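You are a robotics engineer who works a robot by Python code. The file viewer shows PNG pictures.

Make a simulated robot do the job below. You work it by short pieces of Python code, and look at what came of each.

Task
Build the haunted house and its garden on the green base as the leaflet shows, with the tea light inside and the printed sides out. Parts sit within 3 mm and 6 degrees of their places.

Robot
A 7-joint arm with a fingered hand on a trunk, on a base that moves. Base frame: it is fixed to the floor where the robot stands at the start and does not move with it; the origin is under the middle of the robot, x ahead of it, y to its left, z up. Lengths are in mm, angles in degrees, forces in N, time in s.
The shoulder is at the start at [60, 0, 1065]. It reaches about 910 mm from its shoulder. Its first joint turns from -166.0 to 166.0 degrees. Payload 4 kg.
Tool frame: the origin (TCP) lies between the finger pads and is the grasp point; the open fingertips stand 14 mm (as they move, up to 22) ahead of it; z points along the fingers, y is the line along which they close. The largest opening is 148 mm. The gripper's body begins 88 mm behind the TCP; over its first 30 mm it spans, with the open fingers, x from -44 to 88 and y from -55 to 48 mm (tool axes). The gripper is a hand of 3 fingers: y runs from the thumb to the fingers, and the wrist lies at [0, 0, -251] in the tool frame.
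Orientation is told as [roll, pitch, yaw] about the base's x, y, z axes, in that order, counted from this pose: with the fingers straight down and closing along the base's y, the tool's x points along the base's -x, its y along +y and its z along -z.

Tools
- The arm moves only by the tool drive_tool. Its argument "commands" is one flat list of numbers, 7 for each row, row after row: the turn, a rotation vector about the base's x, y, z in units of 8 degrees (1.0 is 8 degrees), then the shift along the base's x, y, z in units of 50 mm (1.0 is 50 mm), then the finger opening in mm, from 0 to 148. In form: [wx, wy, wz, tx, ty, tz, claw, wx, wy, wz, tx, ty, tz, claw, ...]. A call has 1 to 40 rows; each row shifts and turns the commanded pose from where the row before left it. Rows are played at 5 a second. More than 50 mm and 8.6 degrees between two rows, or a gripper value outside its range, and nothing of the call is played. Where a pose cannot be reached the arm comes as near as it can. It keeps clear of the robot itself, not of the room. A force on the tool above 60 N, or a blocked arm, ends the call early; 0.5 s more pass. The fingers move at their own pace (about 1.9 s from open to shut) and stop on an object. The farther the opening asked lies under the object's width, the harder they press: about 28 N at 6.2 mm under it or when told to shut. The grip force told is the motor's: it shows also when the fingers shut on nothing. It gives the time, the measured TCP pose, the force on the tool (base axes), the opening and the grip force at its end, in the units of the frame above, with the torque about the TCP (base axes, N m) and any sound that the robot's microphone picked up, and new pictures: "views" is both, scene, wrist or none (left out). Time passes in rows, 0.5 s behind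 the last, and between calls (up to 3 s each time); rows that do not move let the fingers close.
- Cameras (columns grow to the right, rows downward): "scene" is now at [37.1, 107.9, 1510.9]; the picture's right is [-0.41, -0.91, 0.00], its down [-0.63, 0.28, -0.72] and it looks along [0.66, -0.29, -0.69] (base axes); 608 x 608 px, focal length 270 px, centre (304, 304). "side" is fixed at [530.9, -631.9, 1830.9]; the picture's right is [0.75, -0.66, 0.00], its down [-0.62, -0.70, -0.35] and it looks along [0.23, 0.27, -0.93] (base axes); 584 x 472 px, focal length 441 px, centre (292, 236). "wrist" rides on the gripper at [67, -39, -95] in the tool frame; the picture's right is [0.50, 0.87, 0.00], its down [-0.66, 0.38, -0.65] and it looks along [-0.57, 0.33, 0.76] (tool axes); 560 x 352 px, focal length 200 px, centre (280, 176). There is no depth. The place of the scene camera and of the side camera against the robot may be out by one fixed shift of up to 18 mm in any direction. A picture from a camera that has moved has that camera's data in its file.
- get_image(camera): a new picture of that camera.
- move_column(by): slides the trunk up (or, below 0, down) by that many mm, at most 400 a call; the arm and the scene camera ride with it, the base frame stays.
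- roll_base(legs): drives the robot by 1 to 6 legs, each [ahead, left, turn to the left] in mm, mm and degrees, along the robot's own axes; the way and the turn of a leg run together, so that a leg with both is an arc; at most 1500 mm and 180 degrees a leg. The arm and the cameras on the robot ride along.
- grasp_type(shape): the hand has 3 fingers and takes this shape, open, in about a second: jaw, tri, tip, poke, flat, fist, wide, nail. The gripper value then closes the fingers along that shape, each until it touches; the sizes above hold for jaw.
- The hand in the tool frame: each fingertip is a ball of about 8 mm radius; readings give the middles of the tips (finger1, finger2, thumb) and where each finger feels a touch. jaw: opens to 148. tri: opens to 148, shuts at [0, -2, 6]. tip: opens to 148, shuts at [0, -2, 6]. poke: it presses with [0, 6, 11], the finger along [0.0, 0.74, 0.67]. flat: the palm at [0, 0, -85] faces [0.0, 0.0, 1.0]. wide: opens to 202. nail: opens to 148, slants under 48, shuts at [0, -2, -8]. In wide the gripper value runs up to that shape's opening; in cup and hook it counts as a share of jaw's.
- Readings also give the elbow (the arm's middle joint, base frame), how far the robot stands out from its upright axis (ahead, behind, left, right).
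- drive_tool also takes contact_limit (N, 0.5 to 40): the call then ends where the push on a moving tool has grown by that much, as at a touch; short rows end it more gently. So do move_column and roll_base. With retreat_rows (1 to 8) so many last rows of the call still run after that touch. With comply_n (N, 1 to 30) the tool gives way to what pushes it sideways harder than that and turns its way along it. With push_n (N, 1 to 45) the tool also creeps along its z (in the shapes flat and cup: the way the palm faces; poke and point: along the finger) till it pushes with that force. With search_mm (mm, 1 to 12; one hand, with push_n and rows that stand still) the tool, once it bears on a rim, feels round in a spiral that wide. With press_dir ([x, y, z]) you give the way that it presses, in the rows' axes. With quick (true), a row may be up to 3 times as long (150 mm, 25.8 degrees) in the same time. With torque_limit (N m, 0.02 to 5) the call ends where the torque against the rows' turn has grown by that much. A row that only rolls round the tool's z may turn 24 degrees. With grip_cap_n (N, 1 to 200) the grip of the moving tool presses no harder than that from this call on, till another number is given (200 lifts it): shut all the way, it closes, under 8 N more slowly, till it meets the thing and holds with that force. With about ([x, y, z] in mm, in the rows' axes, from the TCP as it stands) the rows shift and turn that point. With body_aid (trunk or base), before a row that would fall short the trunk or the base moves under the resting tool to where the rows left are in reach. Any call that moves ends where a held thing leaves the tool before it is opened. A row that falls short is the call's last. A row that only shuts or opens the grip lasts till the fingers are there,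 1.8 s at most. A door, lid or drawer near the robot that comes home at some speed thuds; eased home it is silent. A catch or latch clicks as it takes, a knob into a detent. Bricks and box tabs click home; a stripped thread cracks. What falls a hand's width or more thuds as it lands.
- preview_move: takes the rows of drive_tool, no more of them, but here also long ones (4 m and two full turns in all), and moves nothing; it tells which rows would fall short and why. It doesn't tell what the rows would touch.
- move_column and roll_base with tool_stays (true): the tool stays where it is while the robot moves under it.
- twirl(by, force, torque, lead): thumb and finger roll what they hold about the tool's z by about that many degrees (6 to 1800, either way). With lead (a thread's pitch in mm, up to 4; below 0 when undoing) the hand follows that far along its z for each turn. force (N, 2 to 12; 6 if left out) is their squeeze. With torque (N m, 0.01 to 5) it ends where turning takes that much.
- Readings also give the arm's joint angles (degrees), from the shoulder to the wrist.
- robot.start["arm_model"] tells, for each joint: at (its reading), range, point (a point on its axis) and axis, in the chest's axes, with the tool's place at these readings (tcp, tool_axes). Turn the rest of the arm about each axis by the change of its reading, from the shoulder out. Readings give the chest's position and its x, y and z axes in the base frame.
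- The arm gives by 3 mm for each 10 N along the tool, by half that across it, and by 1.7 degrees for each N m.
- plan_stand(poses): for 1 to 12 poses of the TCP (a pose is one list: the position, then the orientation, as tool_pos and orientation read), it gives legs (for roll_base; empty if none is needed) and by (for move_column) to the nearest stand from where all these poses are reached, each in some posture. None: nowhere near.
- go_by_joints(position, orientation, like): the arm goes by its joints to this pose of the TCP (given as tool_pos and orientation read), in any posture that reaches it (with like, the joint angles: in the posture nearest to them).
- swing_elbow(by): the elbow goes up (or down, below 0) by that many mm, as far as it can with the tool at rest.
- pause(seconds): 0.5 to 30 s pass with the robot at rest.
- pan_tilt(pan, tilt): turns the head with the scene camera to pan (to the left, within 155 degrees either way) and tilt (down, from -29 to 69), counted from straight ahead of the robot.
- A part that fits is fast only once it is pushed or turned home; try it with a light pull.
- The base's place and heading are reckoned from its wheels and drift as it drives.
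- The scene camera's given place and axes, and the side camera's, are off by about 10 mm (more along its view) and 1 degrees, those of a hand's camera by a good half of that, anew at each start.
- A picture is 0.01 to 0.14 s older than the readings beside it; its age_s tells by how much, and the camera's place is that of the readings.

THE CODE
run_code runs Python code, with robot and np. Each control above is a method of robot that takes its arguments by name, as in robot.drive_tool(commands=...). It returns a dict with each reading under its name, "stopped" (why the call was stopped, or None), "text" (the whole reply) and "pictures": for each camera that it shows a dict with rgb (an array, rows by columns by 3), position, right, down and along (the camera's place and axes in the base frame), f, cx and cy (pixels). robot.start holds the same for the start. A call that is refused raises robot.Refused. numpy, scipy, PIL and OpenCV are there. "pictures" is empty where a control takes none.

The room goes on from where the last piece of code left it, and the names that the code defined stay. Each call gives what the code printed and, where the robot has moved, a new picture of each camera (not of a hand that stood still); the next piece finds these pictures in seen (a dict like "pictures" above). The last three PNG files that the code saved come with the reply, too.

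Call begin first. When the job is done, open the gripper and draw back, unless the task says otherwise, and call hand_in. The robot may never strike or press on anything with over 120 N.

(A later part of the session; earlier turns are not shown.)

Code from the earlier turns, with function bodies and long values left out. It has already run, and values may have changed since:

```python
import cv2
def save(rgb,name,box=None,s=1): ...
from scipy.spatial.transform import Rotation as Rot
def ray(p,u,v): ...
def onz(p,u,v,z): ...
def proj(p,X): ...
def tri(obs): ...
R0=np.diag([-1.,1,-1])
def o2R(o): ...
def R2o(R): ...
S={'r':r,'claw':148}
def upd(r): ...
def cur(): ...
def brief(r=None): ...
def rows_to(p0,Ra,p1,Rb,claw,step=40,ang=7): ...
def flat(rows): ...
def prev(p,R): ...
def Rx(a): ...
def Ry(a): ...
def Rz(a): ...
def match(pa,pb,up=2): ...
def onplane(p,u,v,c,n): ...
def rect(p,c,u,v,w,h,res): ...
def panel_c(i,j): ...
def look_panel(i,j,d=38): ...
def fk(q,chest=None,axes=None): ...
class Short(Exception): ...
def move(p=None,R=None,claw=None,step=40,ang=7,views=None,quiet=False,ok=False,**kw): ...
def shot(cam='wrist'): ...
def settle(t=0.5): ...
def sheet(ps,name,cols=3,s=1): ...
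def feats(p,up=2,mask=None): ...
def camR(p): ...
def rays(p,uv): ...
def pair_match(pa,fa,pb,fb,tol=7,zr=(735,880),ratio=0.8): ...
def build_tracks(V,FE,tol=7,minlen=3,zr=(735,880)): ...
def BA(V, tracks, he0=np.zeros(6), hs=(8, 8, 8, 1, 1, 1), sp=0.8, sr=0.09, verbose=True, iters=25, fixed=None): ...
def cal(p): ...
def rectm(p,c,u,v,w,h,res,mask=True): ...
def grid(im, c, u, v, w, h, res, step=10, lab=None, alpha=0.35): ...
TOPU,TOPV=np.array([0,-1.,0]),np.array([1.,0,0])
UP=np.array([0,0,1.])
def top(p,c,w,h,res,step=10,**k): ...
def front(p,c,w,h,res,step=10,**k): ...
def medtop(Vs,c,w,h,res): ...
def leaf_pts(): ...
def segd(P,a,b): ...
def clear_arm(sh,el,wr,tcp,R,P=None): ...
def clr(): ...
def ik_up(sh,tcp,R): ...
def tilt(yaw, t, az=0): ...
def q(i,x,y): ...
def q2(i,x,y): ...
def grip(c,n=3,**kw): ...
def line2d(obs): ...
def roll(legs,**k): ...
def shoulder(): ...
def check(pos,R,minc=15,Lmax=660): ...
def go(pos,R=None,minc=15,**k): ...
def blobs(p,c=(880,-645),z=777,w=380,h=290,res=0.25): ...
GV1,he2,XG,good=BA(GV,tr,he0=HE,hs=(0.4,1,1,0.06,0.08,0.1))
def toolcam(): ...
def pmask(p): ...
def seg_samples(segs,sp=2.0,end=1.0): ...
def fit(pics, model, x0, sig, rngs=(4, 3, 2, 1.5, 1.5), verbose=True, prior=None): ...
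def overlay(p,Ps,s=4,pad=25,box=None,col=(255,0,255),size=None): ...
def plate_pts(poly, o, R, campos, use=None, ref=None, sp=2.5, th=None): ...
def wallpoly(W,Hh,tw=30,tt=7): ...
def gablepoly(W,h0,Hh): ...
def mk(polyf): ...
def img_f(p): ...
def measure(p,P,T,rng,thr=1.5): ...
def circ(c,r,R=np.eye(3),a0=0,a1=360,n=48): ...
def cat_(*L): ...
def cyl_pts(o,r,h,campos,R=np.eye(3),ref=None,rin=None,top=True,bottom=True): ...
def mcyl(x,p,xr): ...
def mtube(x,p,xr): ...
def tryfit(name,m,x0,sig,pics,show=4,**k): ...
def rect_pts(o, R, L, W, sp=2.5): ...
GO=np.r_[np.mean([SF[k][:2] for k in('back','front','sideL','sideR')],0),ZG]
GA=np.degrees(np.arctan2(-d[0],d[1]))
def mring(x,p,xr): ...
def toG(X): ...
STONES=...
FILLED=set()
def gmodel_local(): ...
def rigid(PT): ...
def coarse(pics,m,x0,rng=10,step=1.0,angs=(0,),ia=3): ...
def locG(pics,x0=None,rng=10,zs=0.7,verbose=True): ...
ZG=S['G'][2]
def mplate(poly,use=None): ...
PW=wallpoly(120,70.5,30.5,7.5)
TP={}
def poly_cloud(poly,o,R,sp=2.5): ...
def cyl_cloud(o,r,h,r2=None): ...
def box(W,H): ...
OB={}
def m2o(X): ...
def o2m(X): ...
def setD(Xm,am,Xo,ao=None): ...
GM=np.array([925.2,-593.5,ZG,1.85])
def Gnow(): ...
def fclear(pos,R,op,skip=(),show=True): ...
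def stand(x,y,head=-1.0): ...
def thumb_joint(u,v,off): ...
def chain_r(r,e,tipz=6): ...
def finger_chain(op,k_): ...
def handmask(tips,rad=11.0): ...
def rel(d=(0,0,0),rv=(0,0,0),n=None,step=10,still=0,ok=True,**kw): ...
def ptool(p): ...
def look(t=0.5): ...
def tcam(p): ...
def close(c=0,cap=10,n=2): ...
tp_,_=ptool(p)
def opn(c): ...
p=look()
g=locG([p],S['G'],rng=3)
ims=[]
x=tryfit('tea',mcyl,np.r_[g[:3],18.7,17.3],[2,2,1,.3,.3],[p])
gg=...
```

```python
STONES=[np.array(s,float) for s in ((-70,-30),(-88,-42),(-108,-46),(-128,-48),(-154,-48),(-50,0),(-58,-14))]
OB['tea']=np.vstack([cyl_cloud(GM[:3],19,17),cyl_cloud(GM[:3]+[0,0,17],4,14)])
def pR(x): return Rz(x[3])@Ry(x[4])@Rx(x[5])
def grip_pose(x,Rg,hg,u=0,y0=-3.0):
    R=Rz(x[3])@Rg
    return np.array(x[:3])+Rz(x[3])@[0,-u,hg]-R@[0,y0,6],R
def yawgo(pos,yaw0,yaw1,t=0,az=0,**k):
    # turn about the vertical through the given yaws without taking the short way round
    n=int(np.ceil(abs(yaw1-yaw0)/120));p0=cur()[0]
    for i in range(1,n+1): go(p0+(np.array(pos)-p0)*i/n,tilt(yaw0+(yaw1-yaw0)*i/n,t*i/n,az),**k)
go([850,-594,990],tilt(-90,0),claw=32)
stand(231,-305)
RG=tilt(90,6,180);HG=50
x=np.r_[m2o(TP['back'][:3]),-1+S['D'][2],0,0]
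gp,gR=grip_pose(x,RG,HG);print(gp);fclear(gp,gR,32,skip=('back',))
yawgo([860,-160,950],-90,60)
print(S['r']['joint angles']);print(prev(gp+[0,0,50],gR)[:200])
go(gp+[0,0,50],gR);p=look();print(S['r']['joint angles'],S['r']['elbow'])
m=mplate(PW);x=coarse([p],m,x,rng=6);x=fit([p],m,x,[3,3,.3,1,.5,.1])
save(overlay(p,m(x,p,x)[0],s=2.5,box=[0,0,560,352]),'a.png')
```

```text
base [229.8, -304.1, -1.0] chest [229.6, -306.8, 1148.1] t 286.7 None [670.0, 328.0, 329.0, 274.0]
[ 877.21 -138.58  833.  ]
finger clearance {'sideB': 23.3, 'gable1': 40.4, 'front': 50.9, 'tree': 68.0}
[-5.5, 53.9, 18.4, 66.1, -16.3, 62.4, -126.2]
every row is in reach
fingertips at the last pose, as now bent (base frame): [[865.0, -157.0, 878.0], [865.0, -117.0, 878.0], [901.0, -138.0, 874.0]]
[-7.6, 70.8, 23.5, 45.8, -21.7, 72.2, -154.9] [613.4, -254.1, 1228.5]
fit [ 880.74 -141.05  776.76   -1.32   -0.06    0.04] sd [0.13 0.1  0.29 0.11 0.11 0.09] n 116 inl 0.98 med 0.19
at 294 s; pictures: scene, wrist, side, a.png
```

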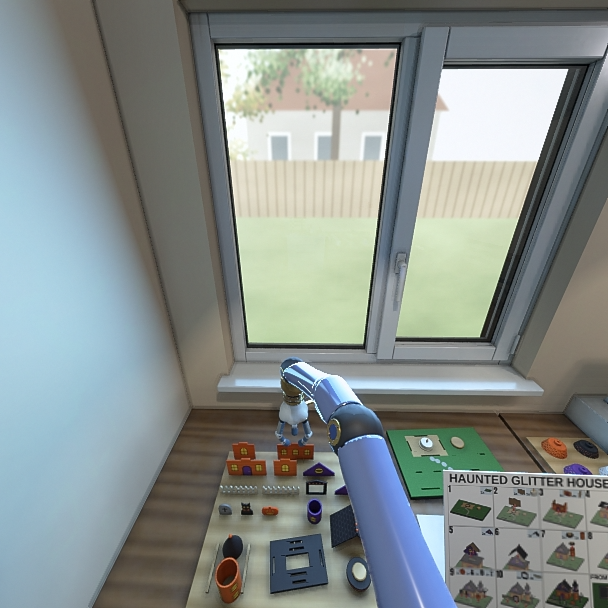

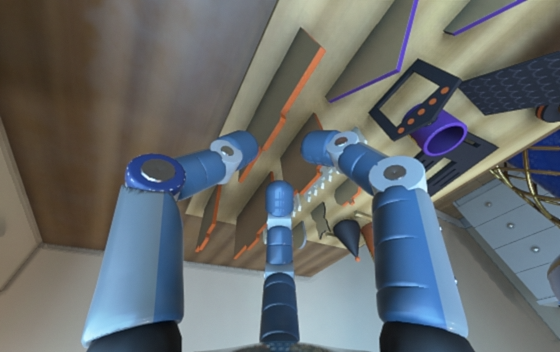

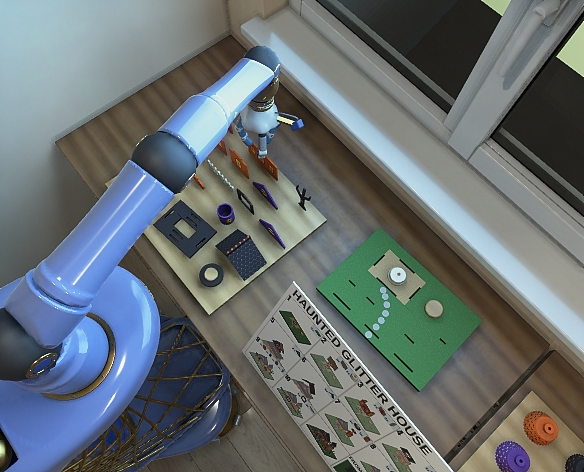

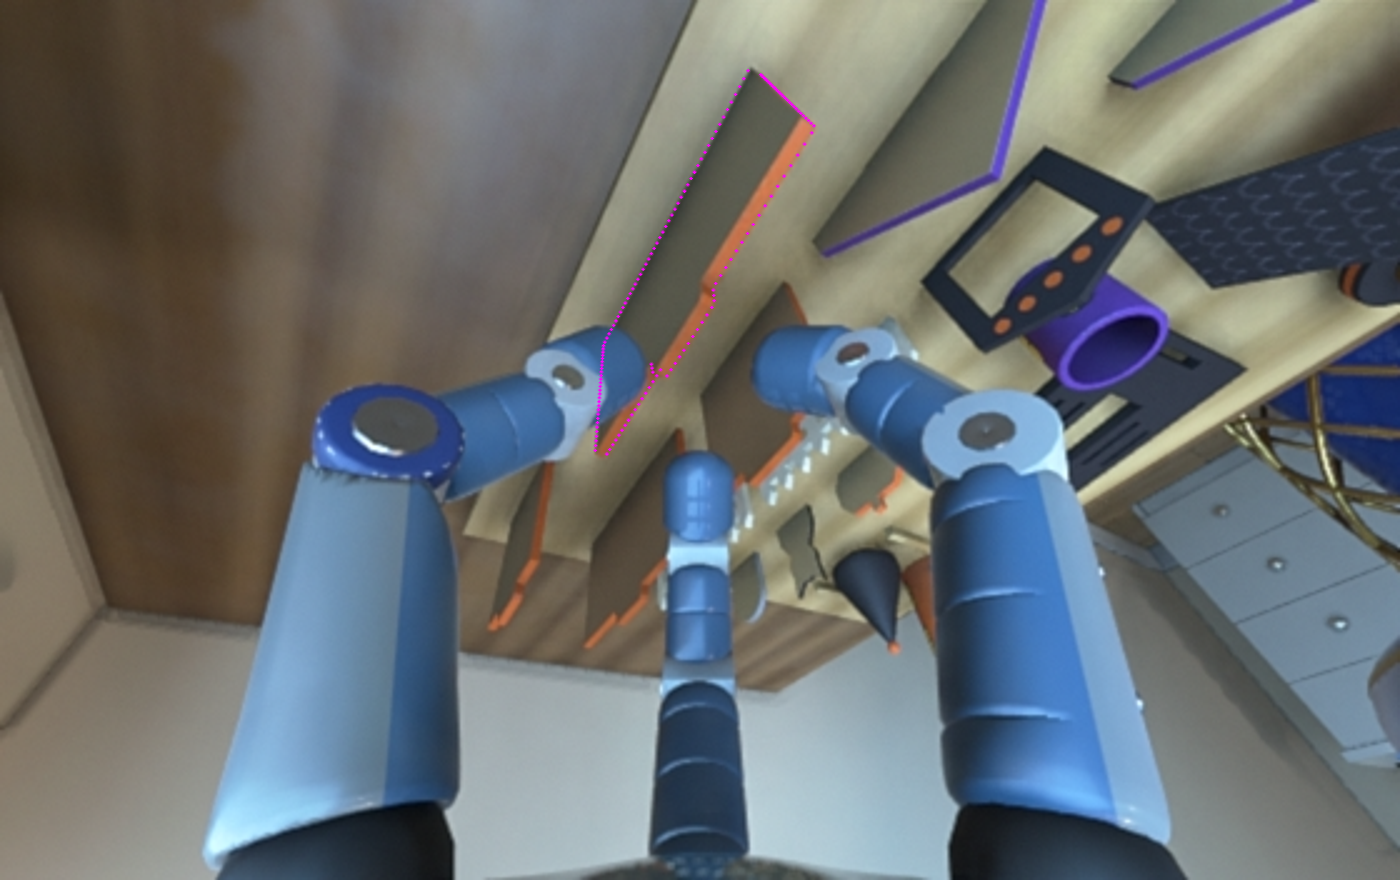

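```python
def delta_to(p,pos,R):
    tp,tR=ptool(p);return np.array(pos)-tp,Rot.from_matrix(R@tR.T).as_rotvec(degrees=True)
setD(TP['back'],-1.05,x[:3])
gp,gR=grip_pose(x,RG,HG);d,rv=delta_to(p,gp,gR);print(d,rv)
rel([d[0],d[1],0],rv);r=rel([0,0,d[2]],step=4,contact_limit=3,ok=False)
p=look();x=fit([p],m,x,[3,3,.5,1,.5,.1],rngs=(3,2,1.5,1.5))
gp,gR=grip_pose(x,RG,HG);d,rv=delta_to(p,gp,gR);print(d,rv)
rel(d,rv);pa=look();xa=fit([pa],m,x,[3,3,.5,1,.5,.1],rngs=(2,1.5,1.5))
close(0,20);pb=look();xb=fit([pb],m,xa,[3,3,1,1,2,1],rngs=(3,2,1.5,1.5));print(S['r']['mean force'],S['r']['torque'])
sheet([overlay(pa,m(xa,pa,xa)[0],s=3,box=[150,0,430,260]),overlay(pb,m(xb,pb,xb)[0],s=3,box=[150,0,430,260])],'a.png',2)
```

```text
drift [-0.4  -2.41 -0.05]
[  1.81  -2.73 -50.88] [ 0.18  0.29 -0.23]
fit [ 881.72 -141.77  775.82   -1.23    0.15    0.03] sd [0.12 0.09 0.27 0.09 0.13 0.08] n 112 inl 0.99 med 0.14
[-0.33 -0.66  1.36] [-0.32 -0.23 -0.11]
fit [ 880.69 -141.99  776.14   -1.25    0.21    0.03] sd [0.12 0.12 0.29 0.1  0.13 0.09] n 108 inl 0.82 med 0.26
open 4.2 gf 20.2 tips [[4.8, 4.8, 5.4], [-4.8, 3.9, 5.4], [0.4, -10.7, 4.6]] F [0.67, -0.24, -0.27] ['touch: [-, -, [0.2, -6.1, 6.2]]']
fit [ 880.64 -140.83  775.58   -1.97    0.08    1.52] sd [0.17 0.29 0.45 0.21 0.16 0.32] n 93 inl 0.70 med 0.23
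[0.83, 0.09, -0.26] [-0.03, -0.01, 0.03]
at 302 s; pictures: scene, wrist, side, a.png
```

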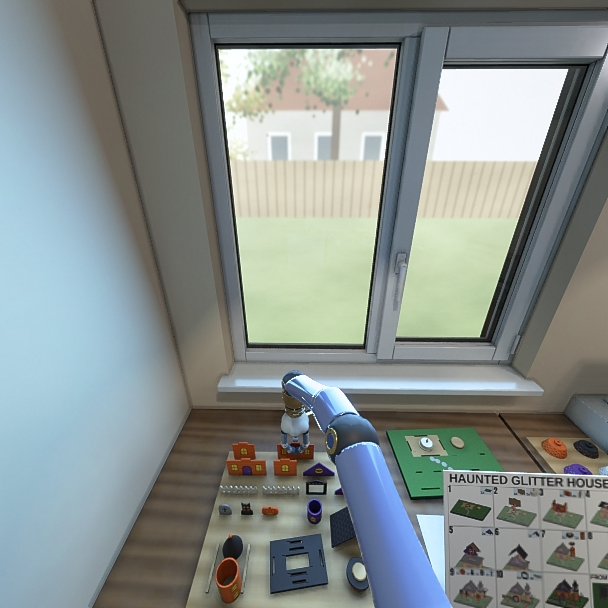

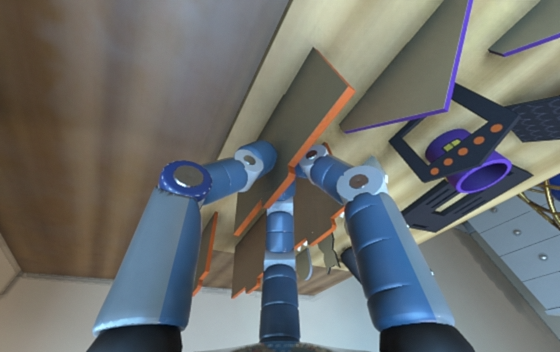

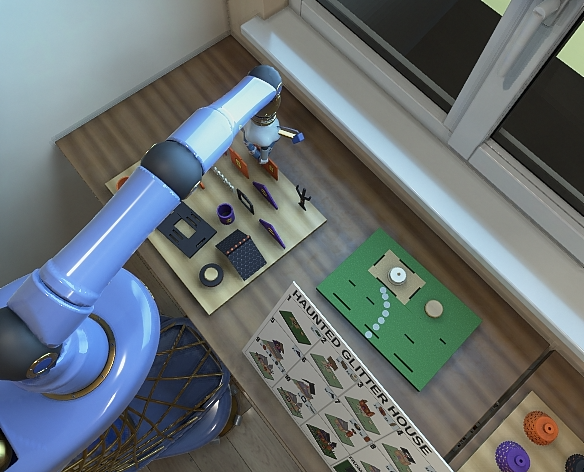

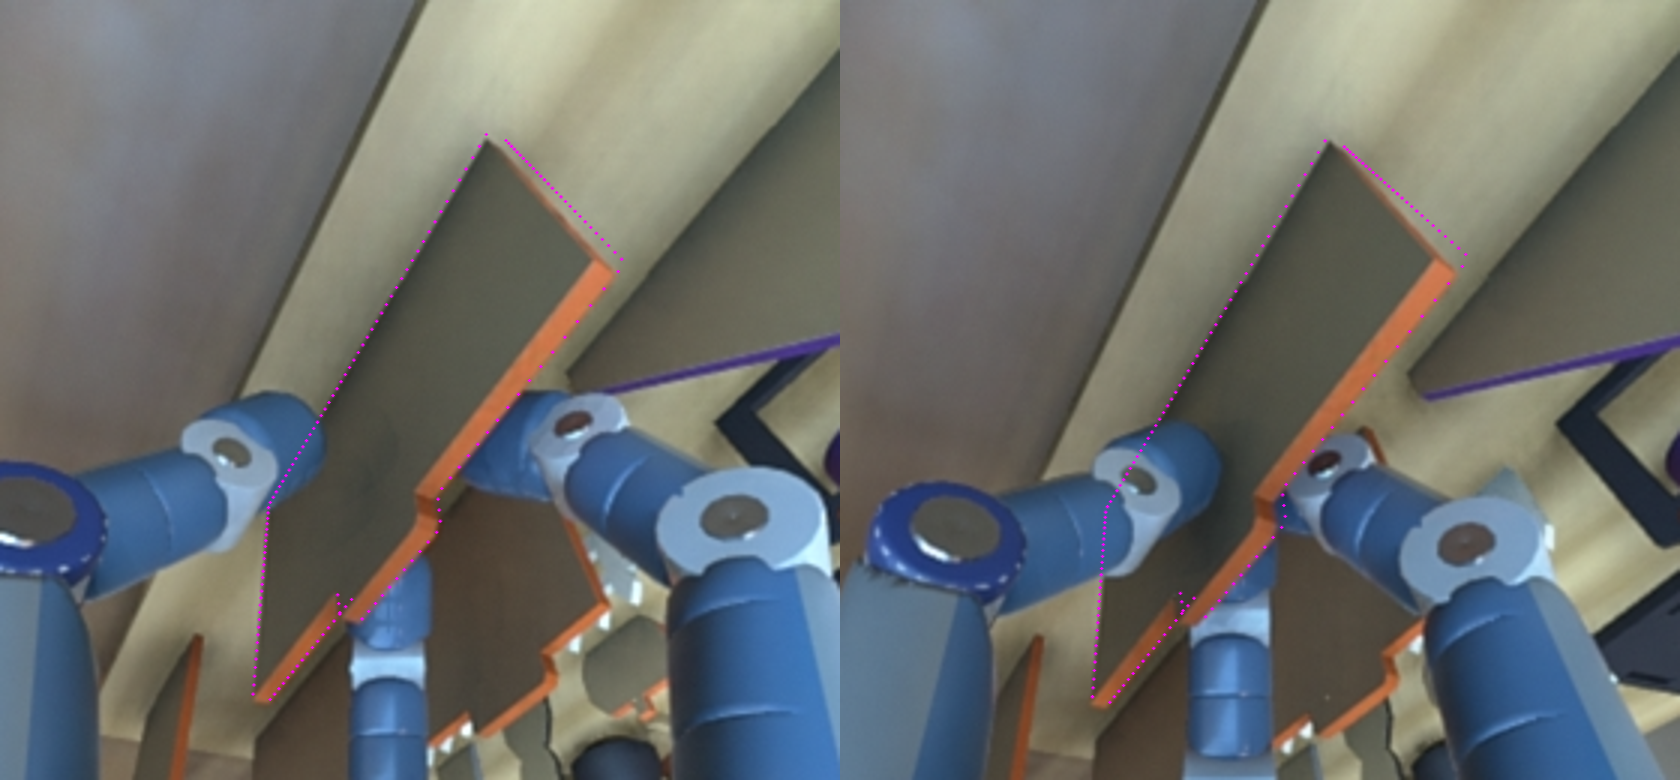

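```python
RN5=(6,5,4,3,2,1.5,1.5)
opn(32);pa=look();xa=fit([pa],m,x,[3,3,.5,1,.5,.1],rngs=RN5)
gp,gR=grip_pose(xa,RG,HG,y0=0);d,rv=delta_to(pa,gp,gR);print(d,rv)
rel(d,rv);pa=look();xa=fit([pa],m,xa,[3,3,.5,1,.5,.1],rngs=RN5);print(delta_to(pa,*grip_pose(xa,RG,HG,y0=0)))
close(0,20);pb=look();xb=fit([pb],m,xa,[3,3,1,1,2,1],rngs=RN5);print(S['r']['mean force'],S['r']['torque'])
sheet([overlay(pa,m(xa,pa,xa)[0],s=3,box=[150,0,430,260]),overlay(pb,m(xb,pb,xb)[0],s=3,box=[150,0,430,260])],'a.png',2)
```

```text
fit [ 880.47 -139.79  775.36   -1.12    0.06    0.04] sd [0.11 0.09 0.26 0.08 0.11 0.08] n 118 inl 0.98 med 0.12
[ 3.61  0.79 -0.65] [ 0.12  0.31 -0.03]
fit [ 881.63 -140.38  775.88   -1.31   -0.18    0.05] sd [0.11 0.09 0.29 0.1  0.12 0.08] n 113 inl 0.98 med 0.15
(array([ 0.46,  0.89, -1.17]), array([ 0.18, -0.2 , -0.23]))
open 3.4 gf 20.1 tips [[6.1, 4.7, 3.4], [-4.2, 4.5, 5.6], [-0.3, -9.7, 5.0]] F [0.51, -0.38, -0.07] ['touch: [-, -, [-0.3, -5.0, 5.8]]']
fit [ 882.04 -140.42  777.11   -1.26    2.37    0.18] sd [0.16 0.15 0.36 0.12 0.14 0.15] n 107 inl 0.80 med 0.13
[0.2, -0.04, 0.23] [0.02, -0.05, -0.02]
at 308 s; pictures: scene, wrist, side, a.png
```

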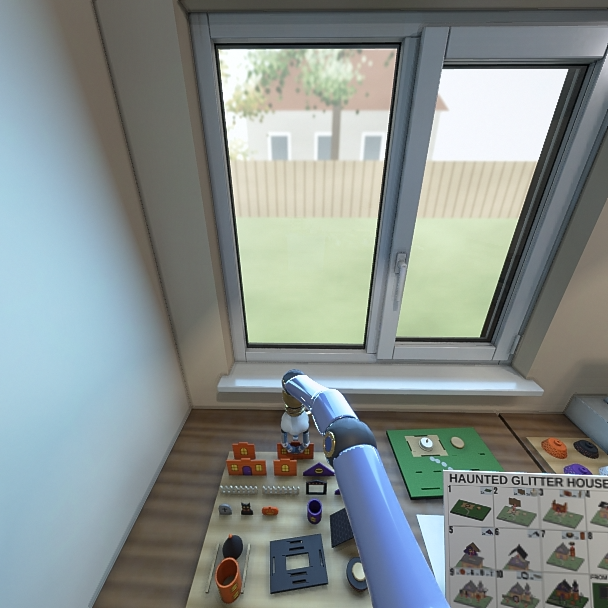

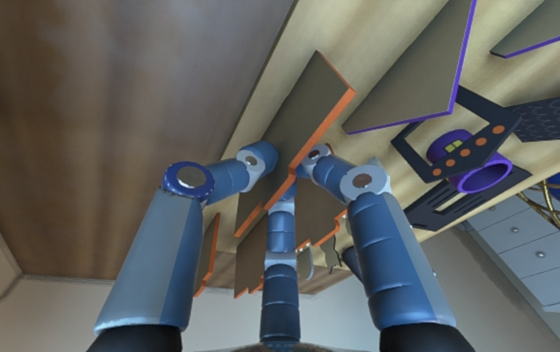

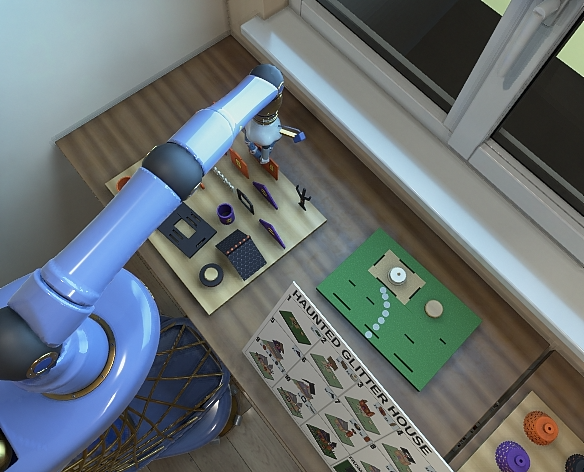

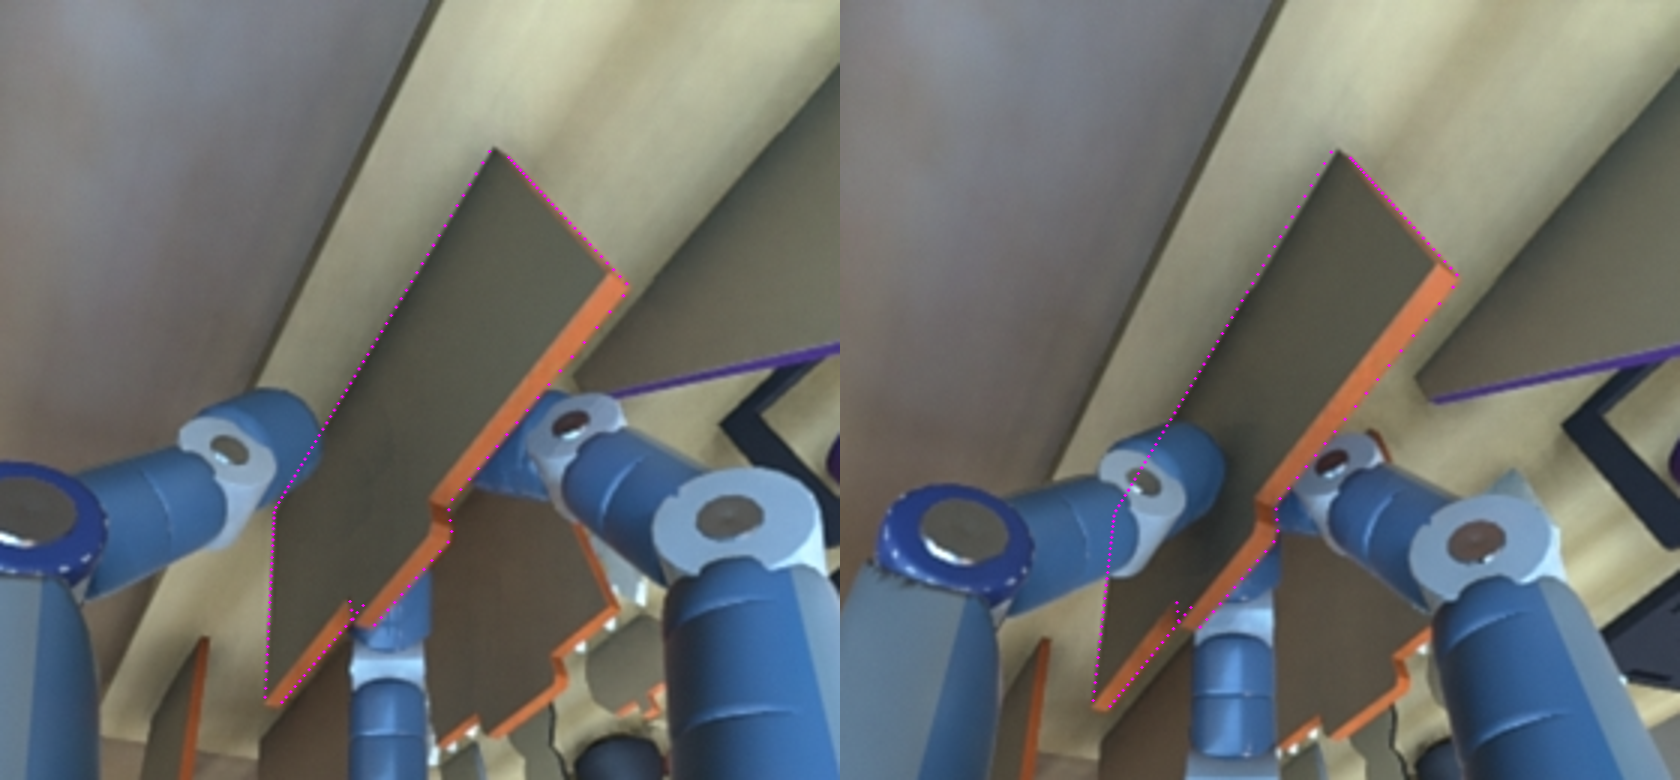

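```python
opn(32);rel([-3.6,0,0]);pa=look();xa=fit([pa],m,xa,[3,3,.5,1,3,.1],rngs=RN5);print(delta_to(pa,*grip_pose(xa,RG,HG,y0=-3)))
close(0,20);pb=look();xb=fit([pb],m,xa,[3,3,1,1,2,1],rngs=RN5)
def inhand(p,x):
    tp,tR=ptool(p);return tR.T@(np.array(x[:3])-tp),tR.T@pR(x)
def fromhand(p,ih):
    tp,tR=ptool(p);R=tR@ih[1];a=Rot.from_matrix(R).as_euler('ZYX',degrees=True);return np.r_[tp+tR@ih[0],a]
ih=inhand(pb,xb);print(ih[0])
r=rel([0,0,5],step=1,contact_limit=8);brief();pc=look();xc=fit([pc],m,fromhand(pc,ih),[3,3,3,1,2,1],rngs=RN5);print(inhand(pc,xc)[0],S['r']['mean force'])
r=rel([0,0,13],step=1.5,contact_limit=8);brief();pd=look();xd=fit([pd],m,fromhand(pd,ih),[3,3,3,1,2,1],rngs=RN5);print(inhand(pd,xd)[0],S['r']['mean force'])
sheet([overlay(pc,m(xc,pc,xc)[0],s=3,box=[150,0,430,260]),overlay(pd,m(xd,pd,xd)[0],s=3,box=[150,0,430,260])],'a.png',2)
```

```text
fit [ 880.53 -139.74  775.99   -1.33    0.04    0.04] sd [0.11 0.09 0.25 0.09 0.12 0.08] n 114 inl 0.96 med 0.13
(array([0.27, 0.52, 0.3 ]), array([ 0.18, -0.25, -0.17]))
open 2.6 gf 20.0 tips [[4.9, 3.9, 4.8], [-5.2, 4.0, 6.5], [-0.2, -9.7, 4.7]] F [0.43, -0.22, -0.12] ['touch: [-, -, [-0.1, -6.2, 5.9]]']
fit [ 880.86 -139.88  776.72   -1.25    0.27   -0.13] sd [0.15 0.14 0.34 0.12 0.13 0.15] n 107 inl 0.80 med 0.09
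[-0.58 -8.69 54.48]
t 314.5 pos [879.3, -139.7, 834.9] ori [6.1, 0.2, 89.0] F [-0.5, 0.6, -1.4] T [-0.05, -0.06, 0.02] open 2.6 gf 19.6 stop None
fit [ 882.96 -141.37  781.48   -0.83   -1.4    -1.13] sd [0.15 0.15 0.42 0.13 0.15 0.16] n 106 inl 0.82 med 0.12
[  0.32 -10.46  54.08] [0.6, 0.18, -0.23]
t 317.1 pos [880.3, -139.7, 850.8] ori [6.1, 0.2, 89.0] F [0.3, -0.7, 0.0] T [-0.01, 0.0, -0.03] open 2.6 gf 20.3 stop None
fit [ 882.14 -140.37  792.45   -0.9    -0.62   -0.64] sd [0.15 0.16 0.47 0.13 0.16 0.17] n 107 inl 0.84 med 0.10
[-0.03 -9.83 55.17] [-0.37, 0.18, -0.15]
at 318 s; pictures: scene, wrist, side, a.png
```

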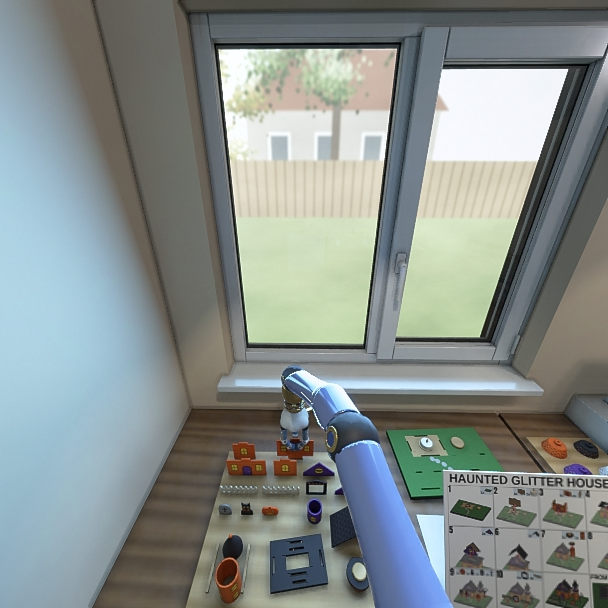

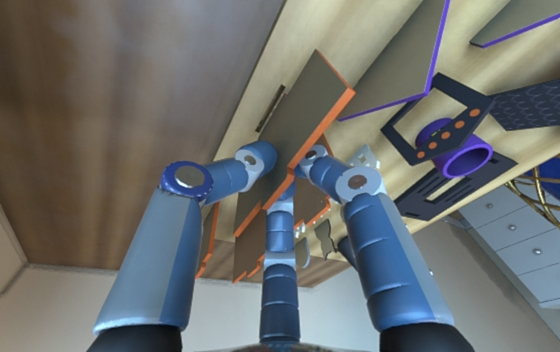

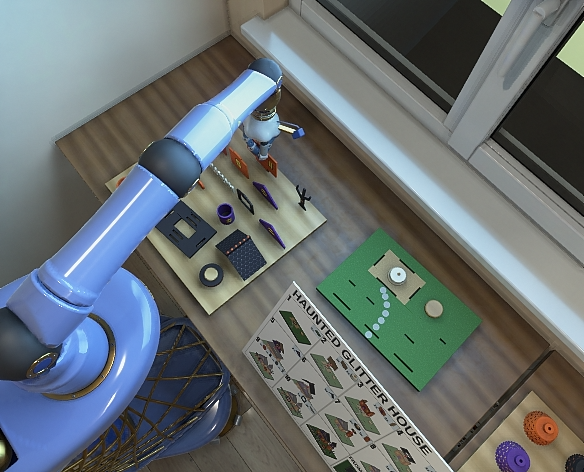

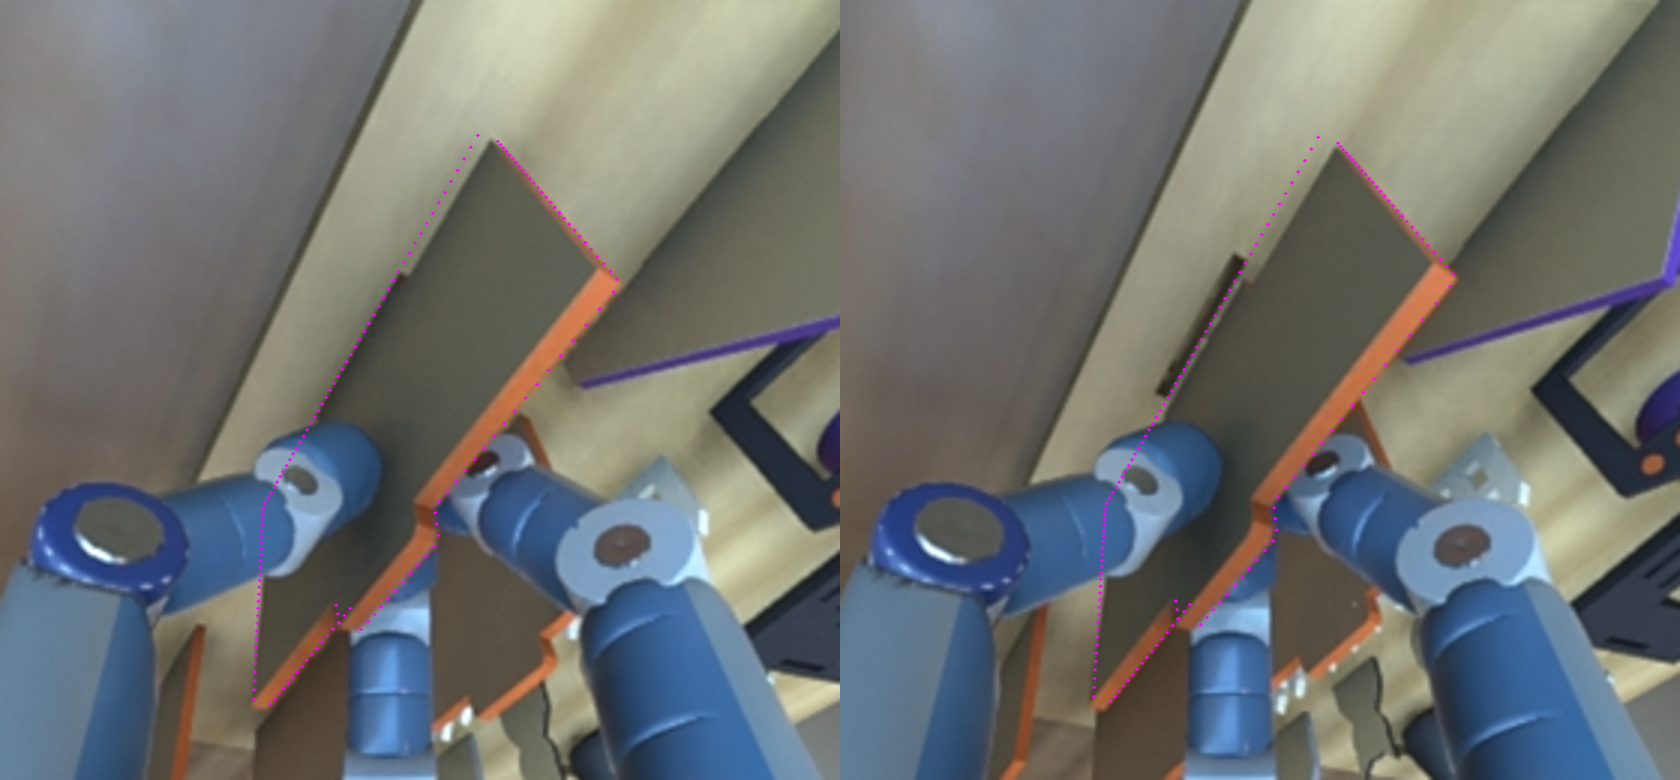

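```python
del OB['back']
rel([0,0,70],step=8)
go([800,-170,1020],tilt(60,0),step=20,ang=4)
go([700,-200,1150],tilt(0,0),step=25,ang=5)
R=Ry(-25)@Rz(-90)@R0
go([660,-160,1300],tilt(-90,0),step=25,ang=5)
print(prev([560,-160,1480],R)[:200])
move([560,-160,1480],R,step=25,ang=5)
upd(robot.pan_tilt(pan=0,tilt=30));p=look();ps=shot('scene')
x=fromhand(p,ih);print(x);Rp=pR(x)
im=rectm(ps,x[:3]+Rp[:,2]*25,Rp[:,1],Rp[:,2],170,120,0.15)[0]
save(grid(im,[0,0,25],TOPU,UP,170,120,0.15,5,lab=10,alpha=0.15),'a.png')
```

```text
every row is in reach
fingertips at the last pose, as now bent (base frame): [[565.0, -155.0, 1476.0], [565.0, -165.0, 1476.0], [553.0, -160.0, 1470.0]]
t 330.9 pos [559.2, -160.1, 1478.1] ori [24.7, 0.1, -90.0] F [0.1, 0.1, 0.0] T [0.03, 0.02, 0.01] open 2.3 gf 19.8 stop None
[ 572.03 -160.   1426.53  179.79   18.62   -0.11]
at 332 s; pictures: scene, wrist, side, a.png
```

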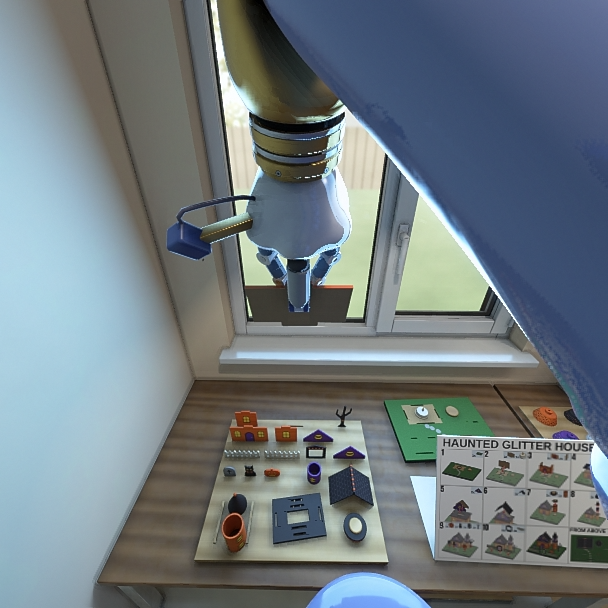

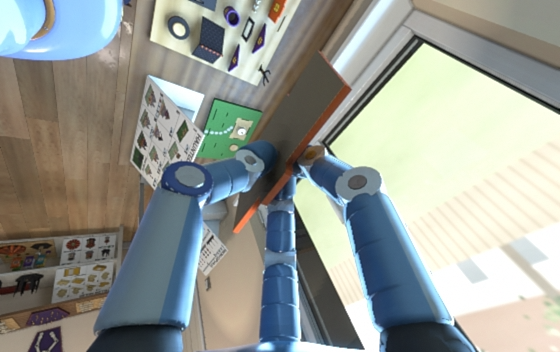

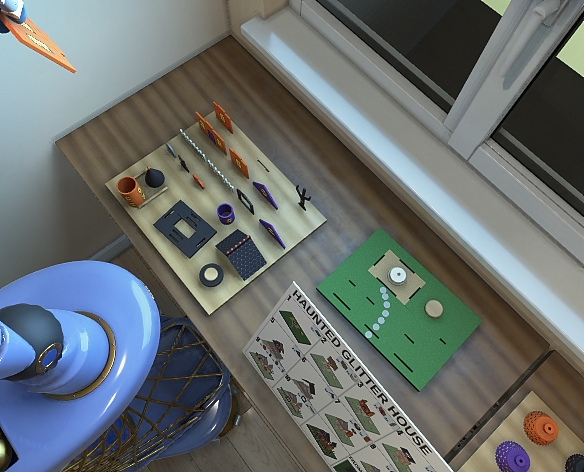

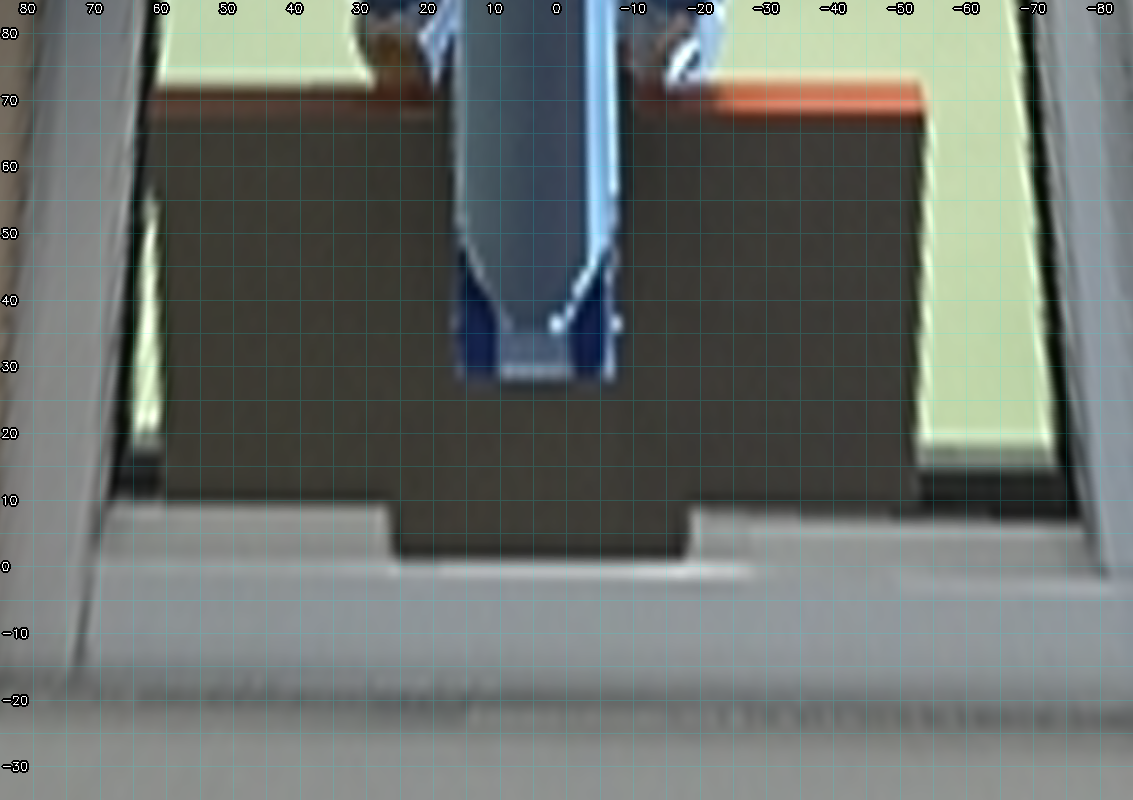

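```python
def withtab(poly,tw,d=10,ch=1.0):
    return [poly[0],(-tw/2,0),(-tw/2,-d+2),(-tw/2+ch,-d),(tw/2-ch,-d),(tw/2,-d+2),(tw/2,0)]+list(poly[1:])
PBK=withtab(PW,48);mb=mplate(PBK)
def hfit(p,m_,ih,sig=(2,2,2,2,4,2),rngs=RN5,verbose=True):
    x=fit([p],m_,fromhand(p,ih),sig,rngs=rngs,verbose=verbose);ih=inhand(p,x)
    if verbose: print('   in hand',ih[0],'tilt',np.degrees(np.arcsin(ih[1][1,2])).round(2),'roll',np.degrees(np.arcsin(ih[1][0,2])).round(2),'yaw',np.degrees(np.arcsin(ih[1][1,1])).round(2))
    return x,ih
xd,ihd=hfit(pd,mb,ih);xe,ihe=hfit(p,mb,ihd,rngs=(9,7)+RN5);pe=p
move([660,-160,1300],tilt(-90,6),step=25,ang=5)
go([800,-305,1000],tilt(-90,6),step=25)
pf=look();xf,ihf=hfit(pf,mb,ihe,rngs=(9,7)+RN5)
pg=look(5);xg,ihg=hfit(pg,mb,ihf)
sheet([overlay(p_,mb(x_,p_,x_)[0],s=2.8,box=[200,20,400,260]) for p_,x_ in ((pd,xd),(pe,xe),(pg,xg))],'a.png',3);print(S['r']['text'])
```

```text
fit [ 879.71 -139.94  793.4    -1.11    1.88   -0.34] sd [0.15 0.14 0.37 0.12 0.12 0.16] n 104 inl 0.86 med 0.07
   in hand [-0.41 -7.31 54.48] tilt 4.28 roll -0.12 yaw 0.0
fit [ 570.16 -158.38 1422.87  180.76   16.87   -1.13] sd [0.29 0.23 0.39 0.16 0.15 0.17] n 102 inl 0.70 med 0.15
   in hand [  1.02 -11.91  57.04] tilt 7.69 roll -1.24 yaw 0.67
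t 334.7 pos [658.1, -159.5, 1300.4] ori [6.0, 0.2, -90.1] F [0.3, -0.3, 0.1] T [0.0, -0.01, -0.01] open 2.8 gf 20.4 stop None
fit [ 795.83 -305.03  941.26 -179.53    0.15   -1.23] sd [0.17 0.18 0.48 0.14 0.16 0.19] n 110 inl 0.71 med 0.23
   in hand [ 0.95 -9.87 57.31] tilt 5.95 roll -1.18 yaw 0.49
fit [ 795.68 -305.14  941.1  -179.66    0.     -1.01] sd [0.17 0.17 0.45 0.13 0.16 0.17] n 112 inl 0.67 med 0.25
   in hand [ 0.73 -9.92 57.56] tilt 6.09 roll -0.95 yaw 0.38
t: 343.7
tool_pos: [802.2, -306.7, 1000.5]
orientation: [6.1, 0.1, -90.1]
force: [0.5, 0.3, -0.3]
mean force: [-0.01, 0.04, -0.29]
torque: [-0.01, 0.0, 0.01]
opening: 2.8
finger_force: 19.5
shape: tri
fingertips: [[4.9, 3.9, 4.8], [-4.6, 4.0, 4.0], [-0.2, -9.7, 4.7]]
touch: [-, -, [0.0, -4.7, 4.6]]
joint angles: [-1.4, 31.3, -0.4, 95.9, 0.3, 46.7, 0.3]
elbow: [493.7, -307.0, 1414.9]
trunk travel left (down, up): [-584.0, 6.0]
robot x, y, heading: [229.8, -304.4, -1.0]
stands out: [611.0, 328.0, 329.0, 274.0]
chest position: [229.0, -307.3, 1146.6]
chest axes: [[0.9999, -0.0138, -0.0001], [0.0138, 0.9999, -0.0001], [0.0001, 0.0001, 1.0]]
head pan, tilt: [0.0, 29.9]
at 344 s; pictures: scene, wrist, side, a.png
```

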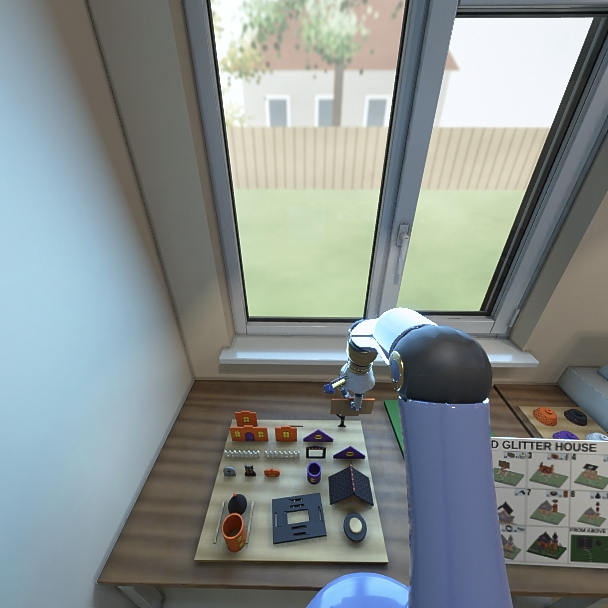

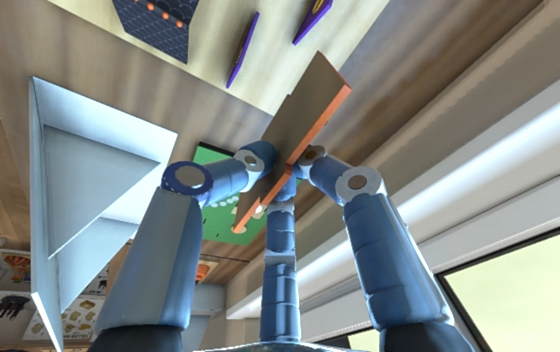

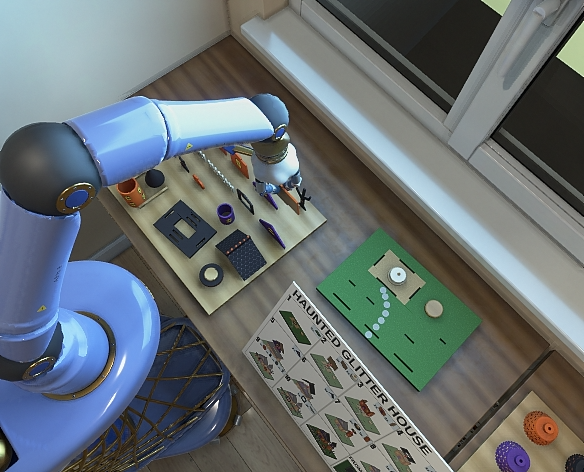

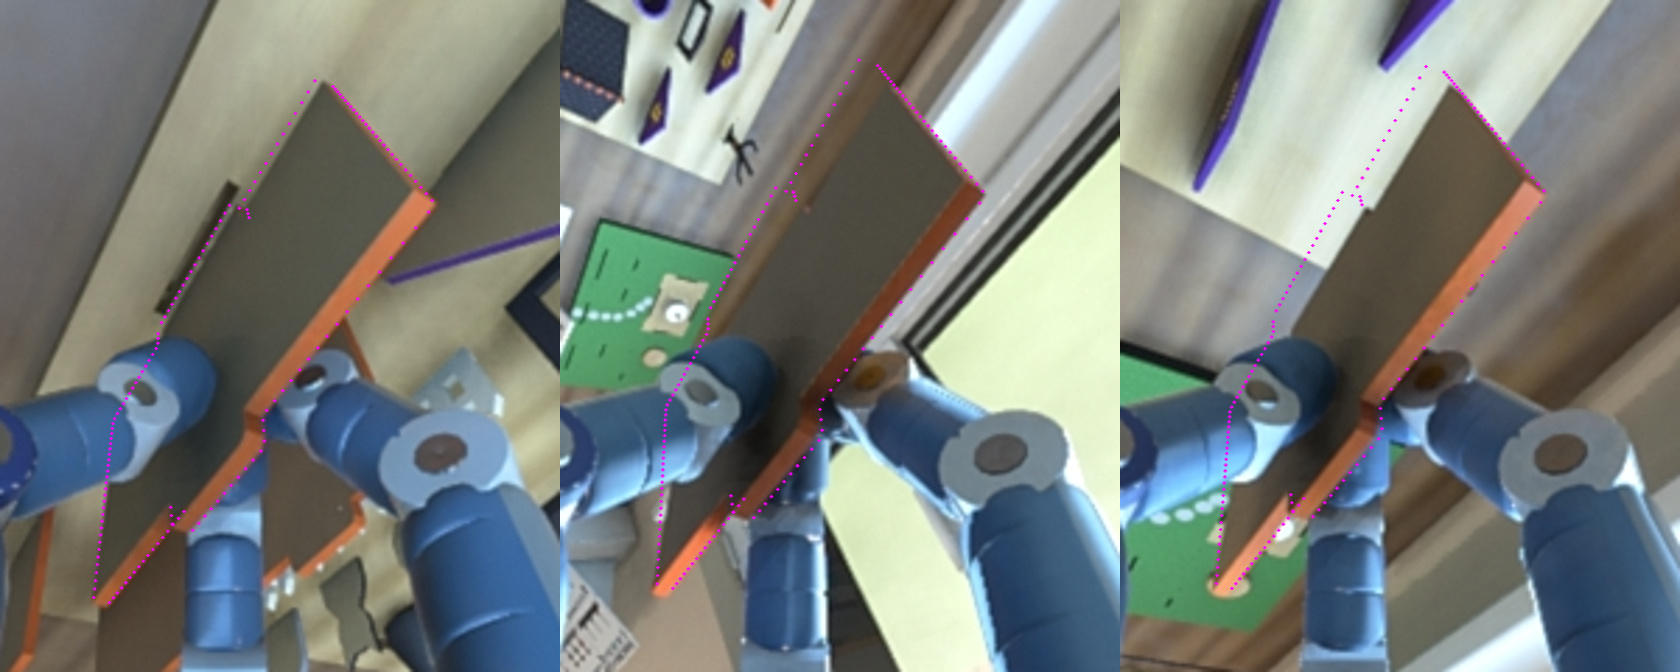

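```python
def grads(p):
    if 'gx' not in p:
        f=cv2.GaussianBlur(np.asarray(p['rgb']).astype(np.float32),(0,0),0.8);p['gx']=cv2.Sobel(f,cv2.CV_32F,1,0)/8;p['gy']=cv2.Sobel(f,cv2.CV_32F,0,1)/8
def escore(p,P,T,cap=20):
    grads(p);uv=proj(p,P);t=proj(p,P+T*.5)-uv;t/=np.linalg.norm(t,axis=-1,keepdims=True)+1e-9
    Q=(uv-0.5).astype(np.float32);Q=Q[None] if Q.ndim==2 else Q;t=t[None] if t.ndim==2 else t
    gx=cv2.remap(p['gx'],Q[...,0],Q[...,1],cv2.INTER_LINEAR);gy=cv2.remap(p['gy'],Q[...,0],Q[...,1],cv2.INTER_LINEAR);mk_=cv2.remap(pmask(p),Q[...,0],Q[...,1],cv2.INTER_NEAREST)>0
    return (np.minimum(np.linalg.norm(-gx*t[...,1,None]+gy*t[...,0,None],axis=2),cap)*mk_).sum(1)
def hcoarse(p,m_,ih,tl=8,rl=3,sl=4):
    tp,tR=ptool(p);x=fromhand(p,ih);P,T=m_(x,p,x);piv=np.array([0,-2.7,6.]);Pl=(P-tp)@tR-piv;Tl=T@tR;best=(-1,)
    D=np.array([[a,b,c] for a in (-1.5,-.75,0,.75,1.5) for b in (-.7,0,.7) for c in np.arange(-sl,sl+.1,1.)])
    for a in np.arange(-tl,tl+.1,0.75):
        for b in np.arange(-rl,rl+.1,1.0):
            R=Rx(a)@Ry(b);Pw=((Pl@R.T+piv)[None]+D[:,None])@tR.T+tp;sc=escore(p,Pw,np.broadcast_to(Tl@R.T@tR.T,Pw.shape));j=sc.argmax()
            if sc[j]>best[0]: best=(sc[j],R,D[j])
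    _,R,d=best
    return R@(ih[0]-piv)+piv+d,R@ih[1]
def hfit2(p,m_,ih,**k): return hfit(p,m_,hcoarse(p,m_,ih,**k),rngs=(3,2,2,1.5,1.5))
xd,ihd=hfit2(pd,mb,ih);xe,ihe=hfit2(pe,mb,ih);xf,ihf=hfit2(pf,mb,ih);xg,ihg=hfit2(pg,mb,ih)
sheet([overlay(p_,mb(x_,p_,x_)[0],s=2.8,box=[200,20,400,260]) for p_,x_ in ((pd,xd),(pe,xe),(pg,xg))],'a.png',3)
```

```text
fit [ 878.5  -139.67  793.97   -1.23    3.15   -0.11] sd [0.12 0.13 0.35 0.11 0.11 0.15] n 108 inl 0.95 med 0.06
   in hand [-0.66 -6.03 54.05] tilt 3.01 roll 0.11 yaw -0.1
fit [ 576.74 -160.9  1424.06  179.42   21.82    0.43] sd [0.3  0.16 0.42 0.14 0.16 0.14] n 107 inl 0.73 med 0.25
   in hand [-1.48 -5.43 58.68] tilt 2.72 roll 0.75 yaw -0.38
fit [ 802.05 -306.57  942.34  179.76    5.65    0.  ] sd [0.14 0.14 0.39 0.1  0.11 0.16] n 107 inl 0.93 med 0.05
   in hand [-0.58 -3.56 56.89] tilt 0.45 roll 0.06 yaw -0.08
fit [ 801.96 -306.48  942.38  179.77    5.64    0.03] sd [0.14 0.14 0.39 0.1  0.1  0.15] n 107 inl 0.93 med 0.05
   in hand [-0.59 -3.54 56.95] tilt 0.45 roll 0.09 yaw -0.08
at 344 s; pictures: a.png
```

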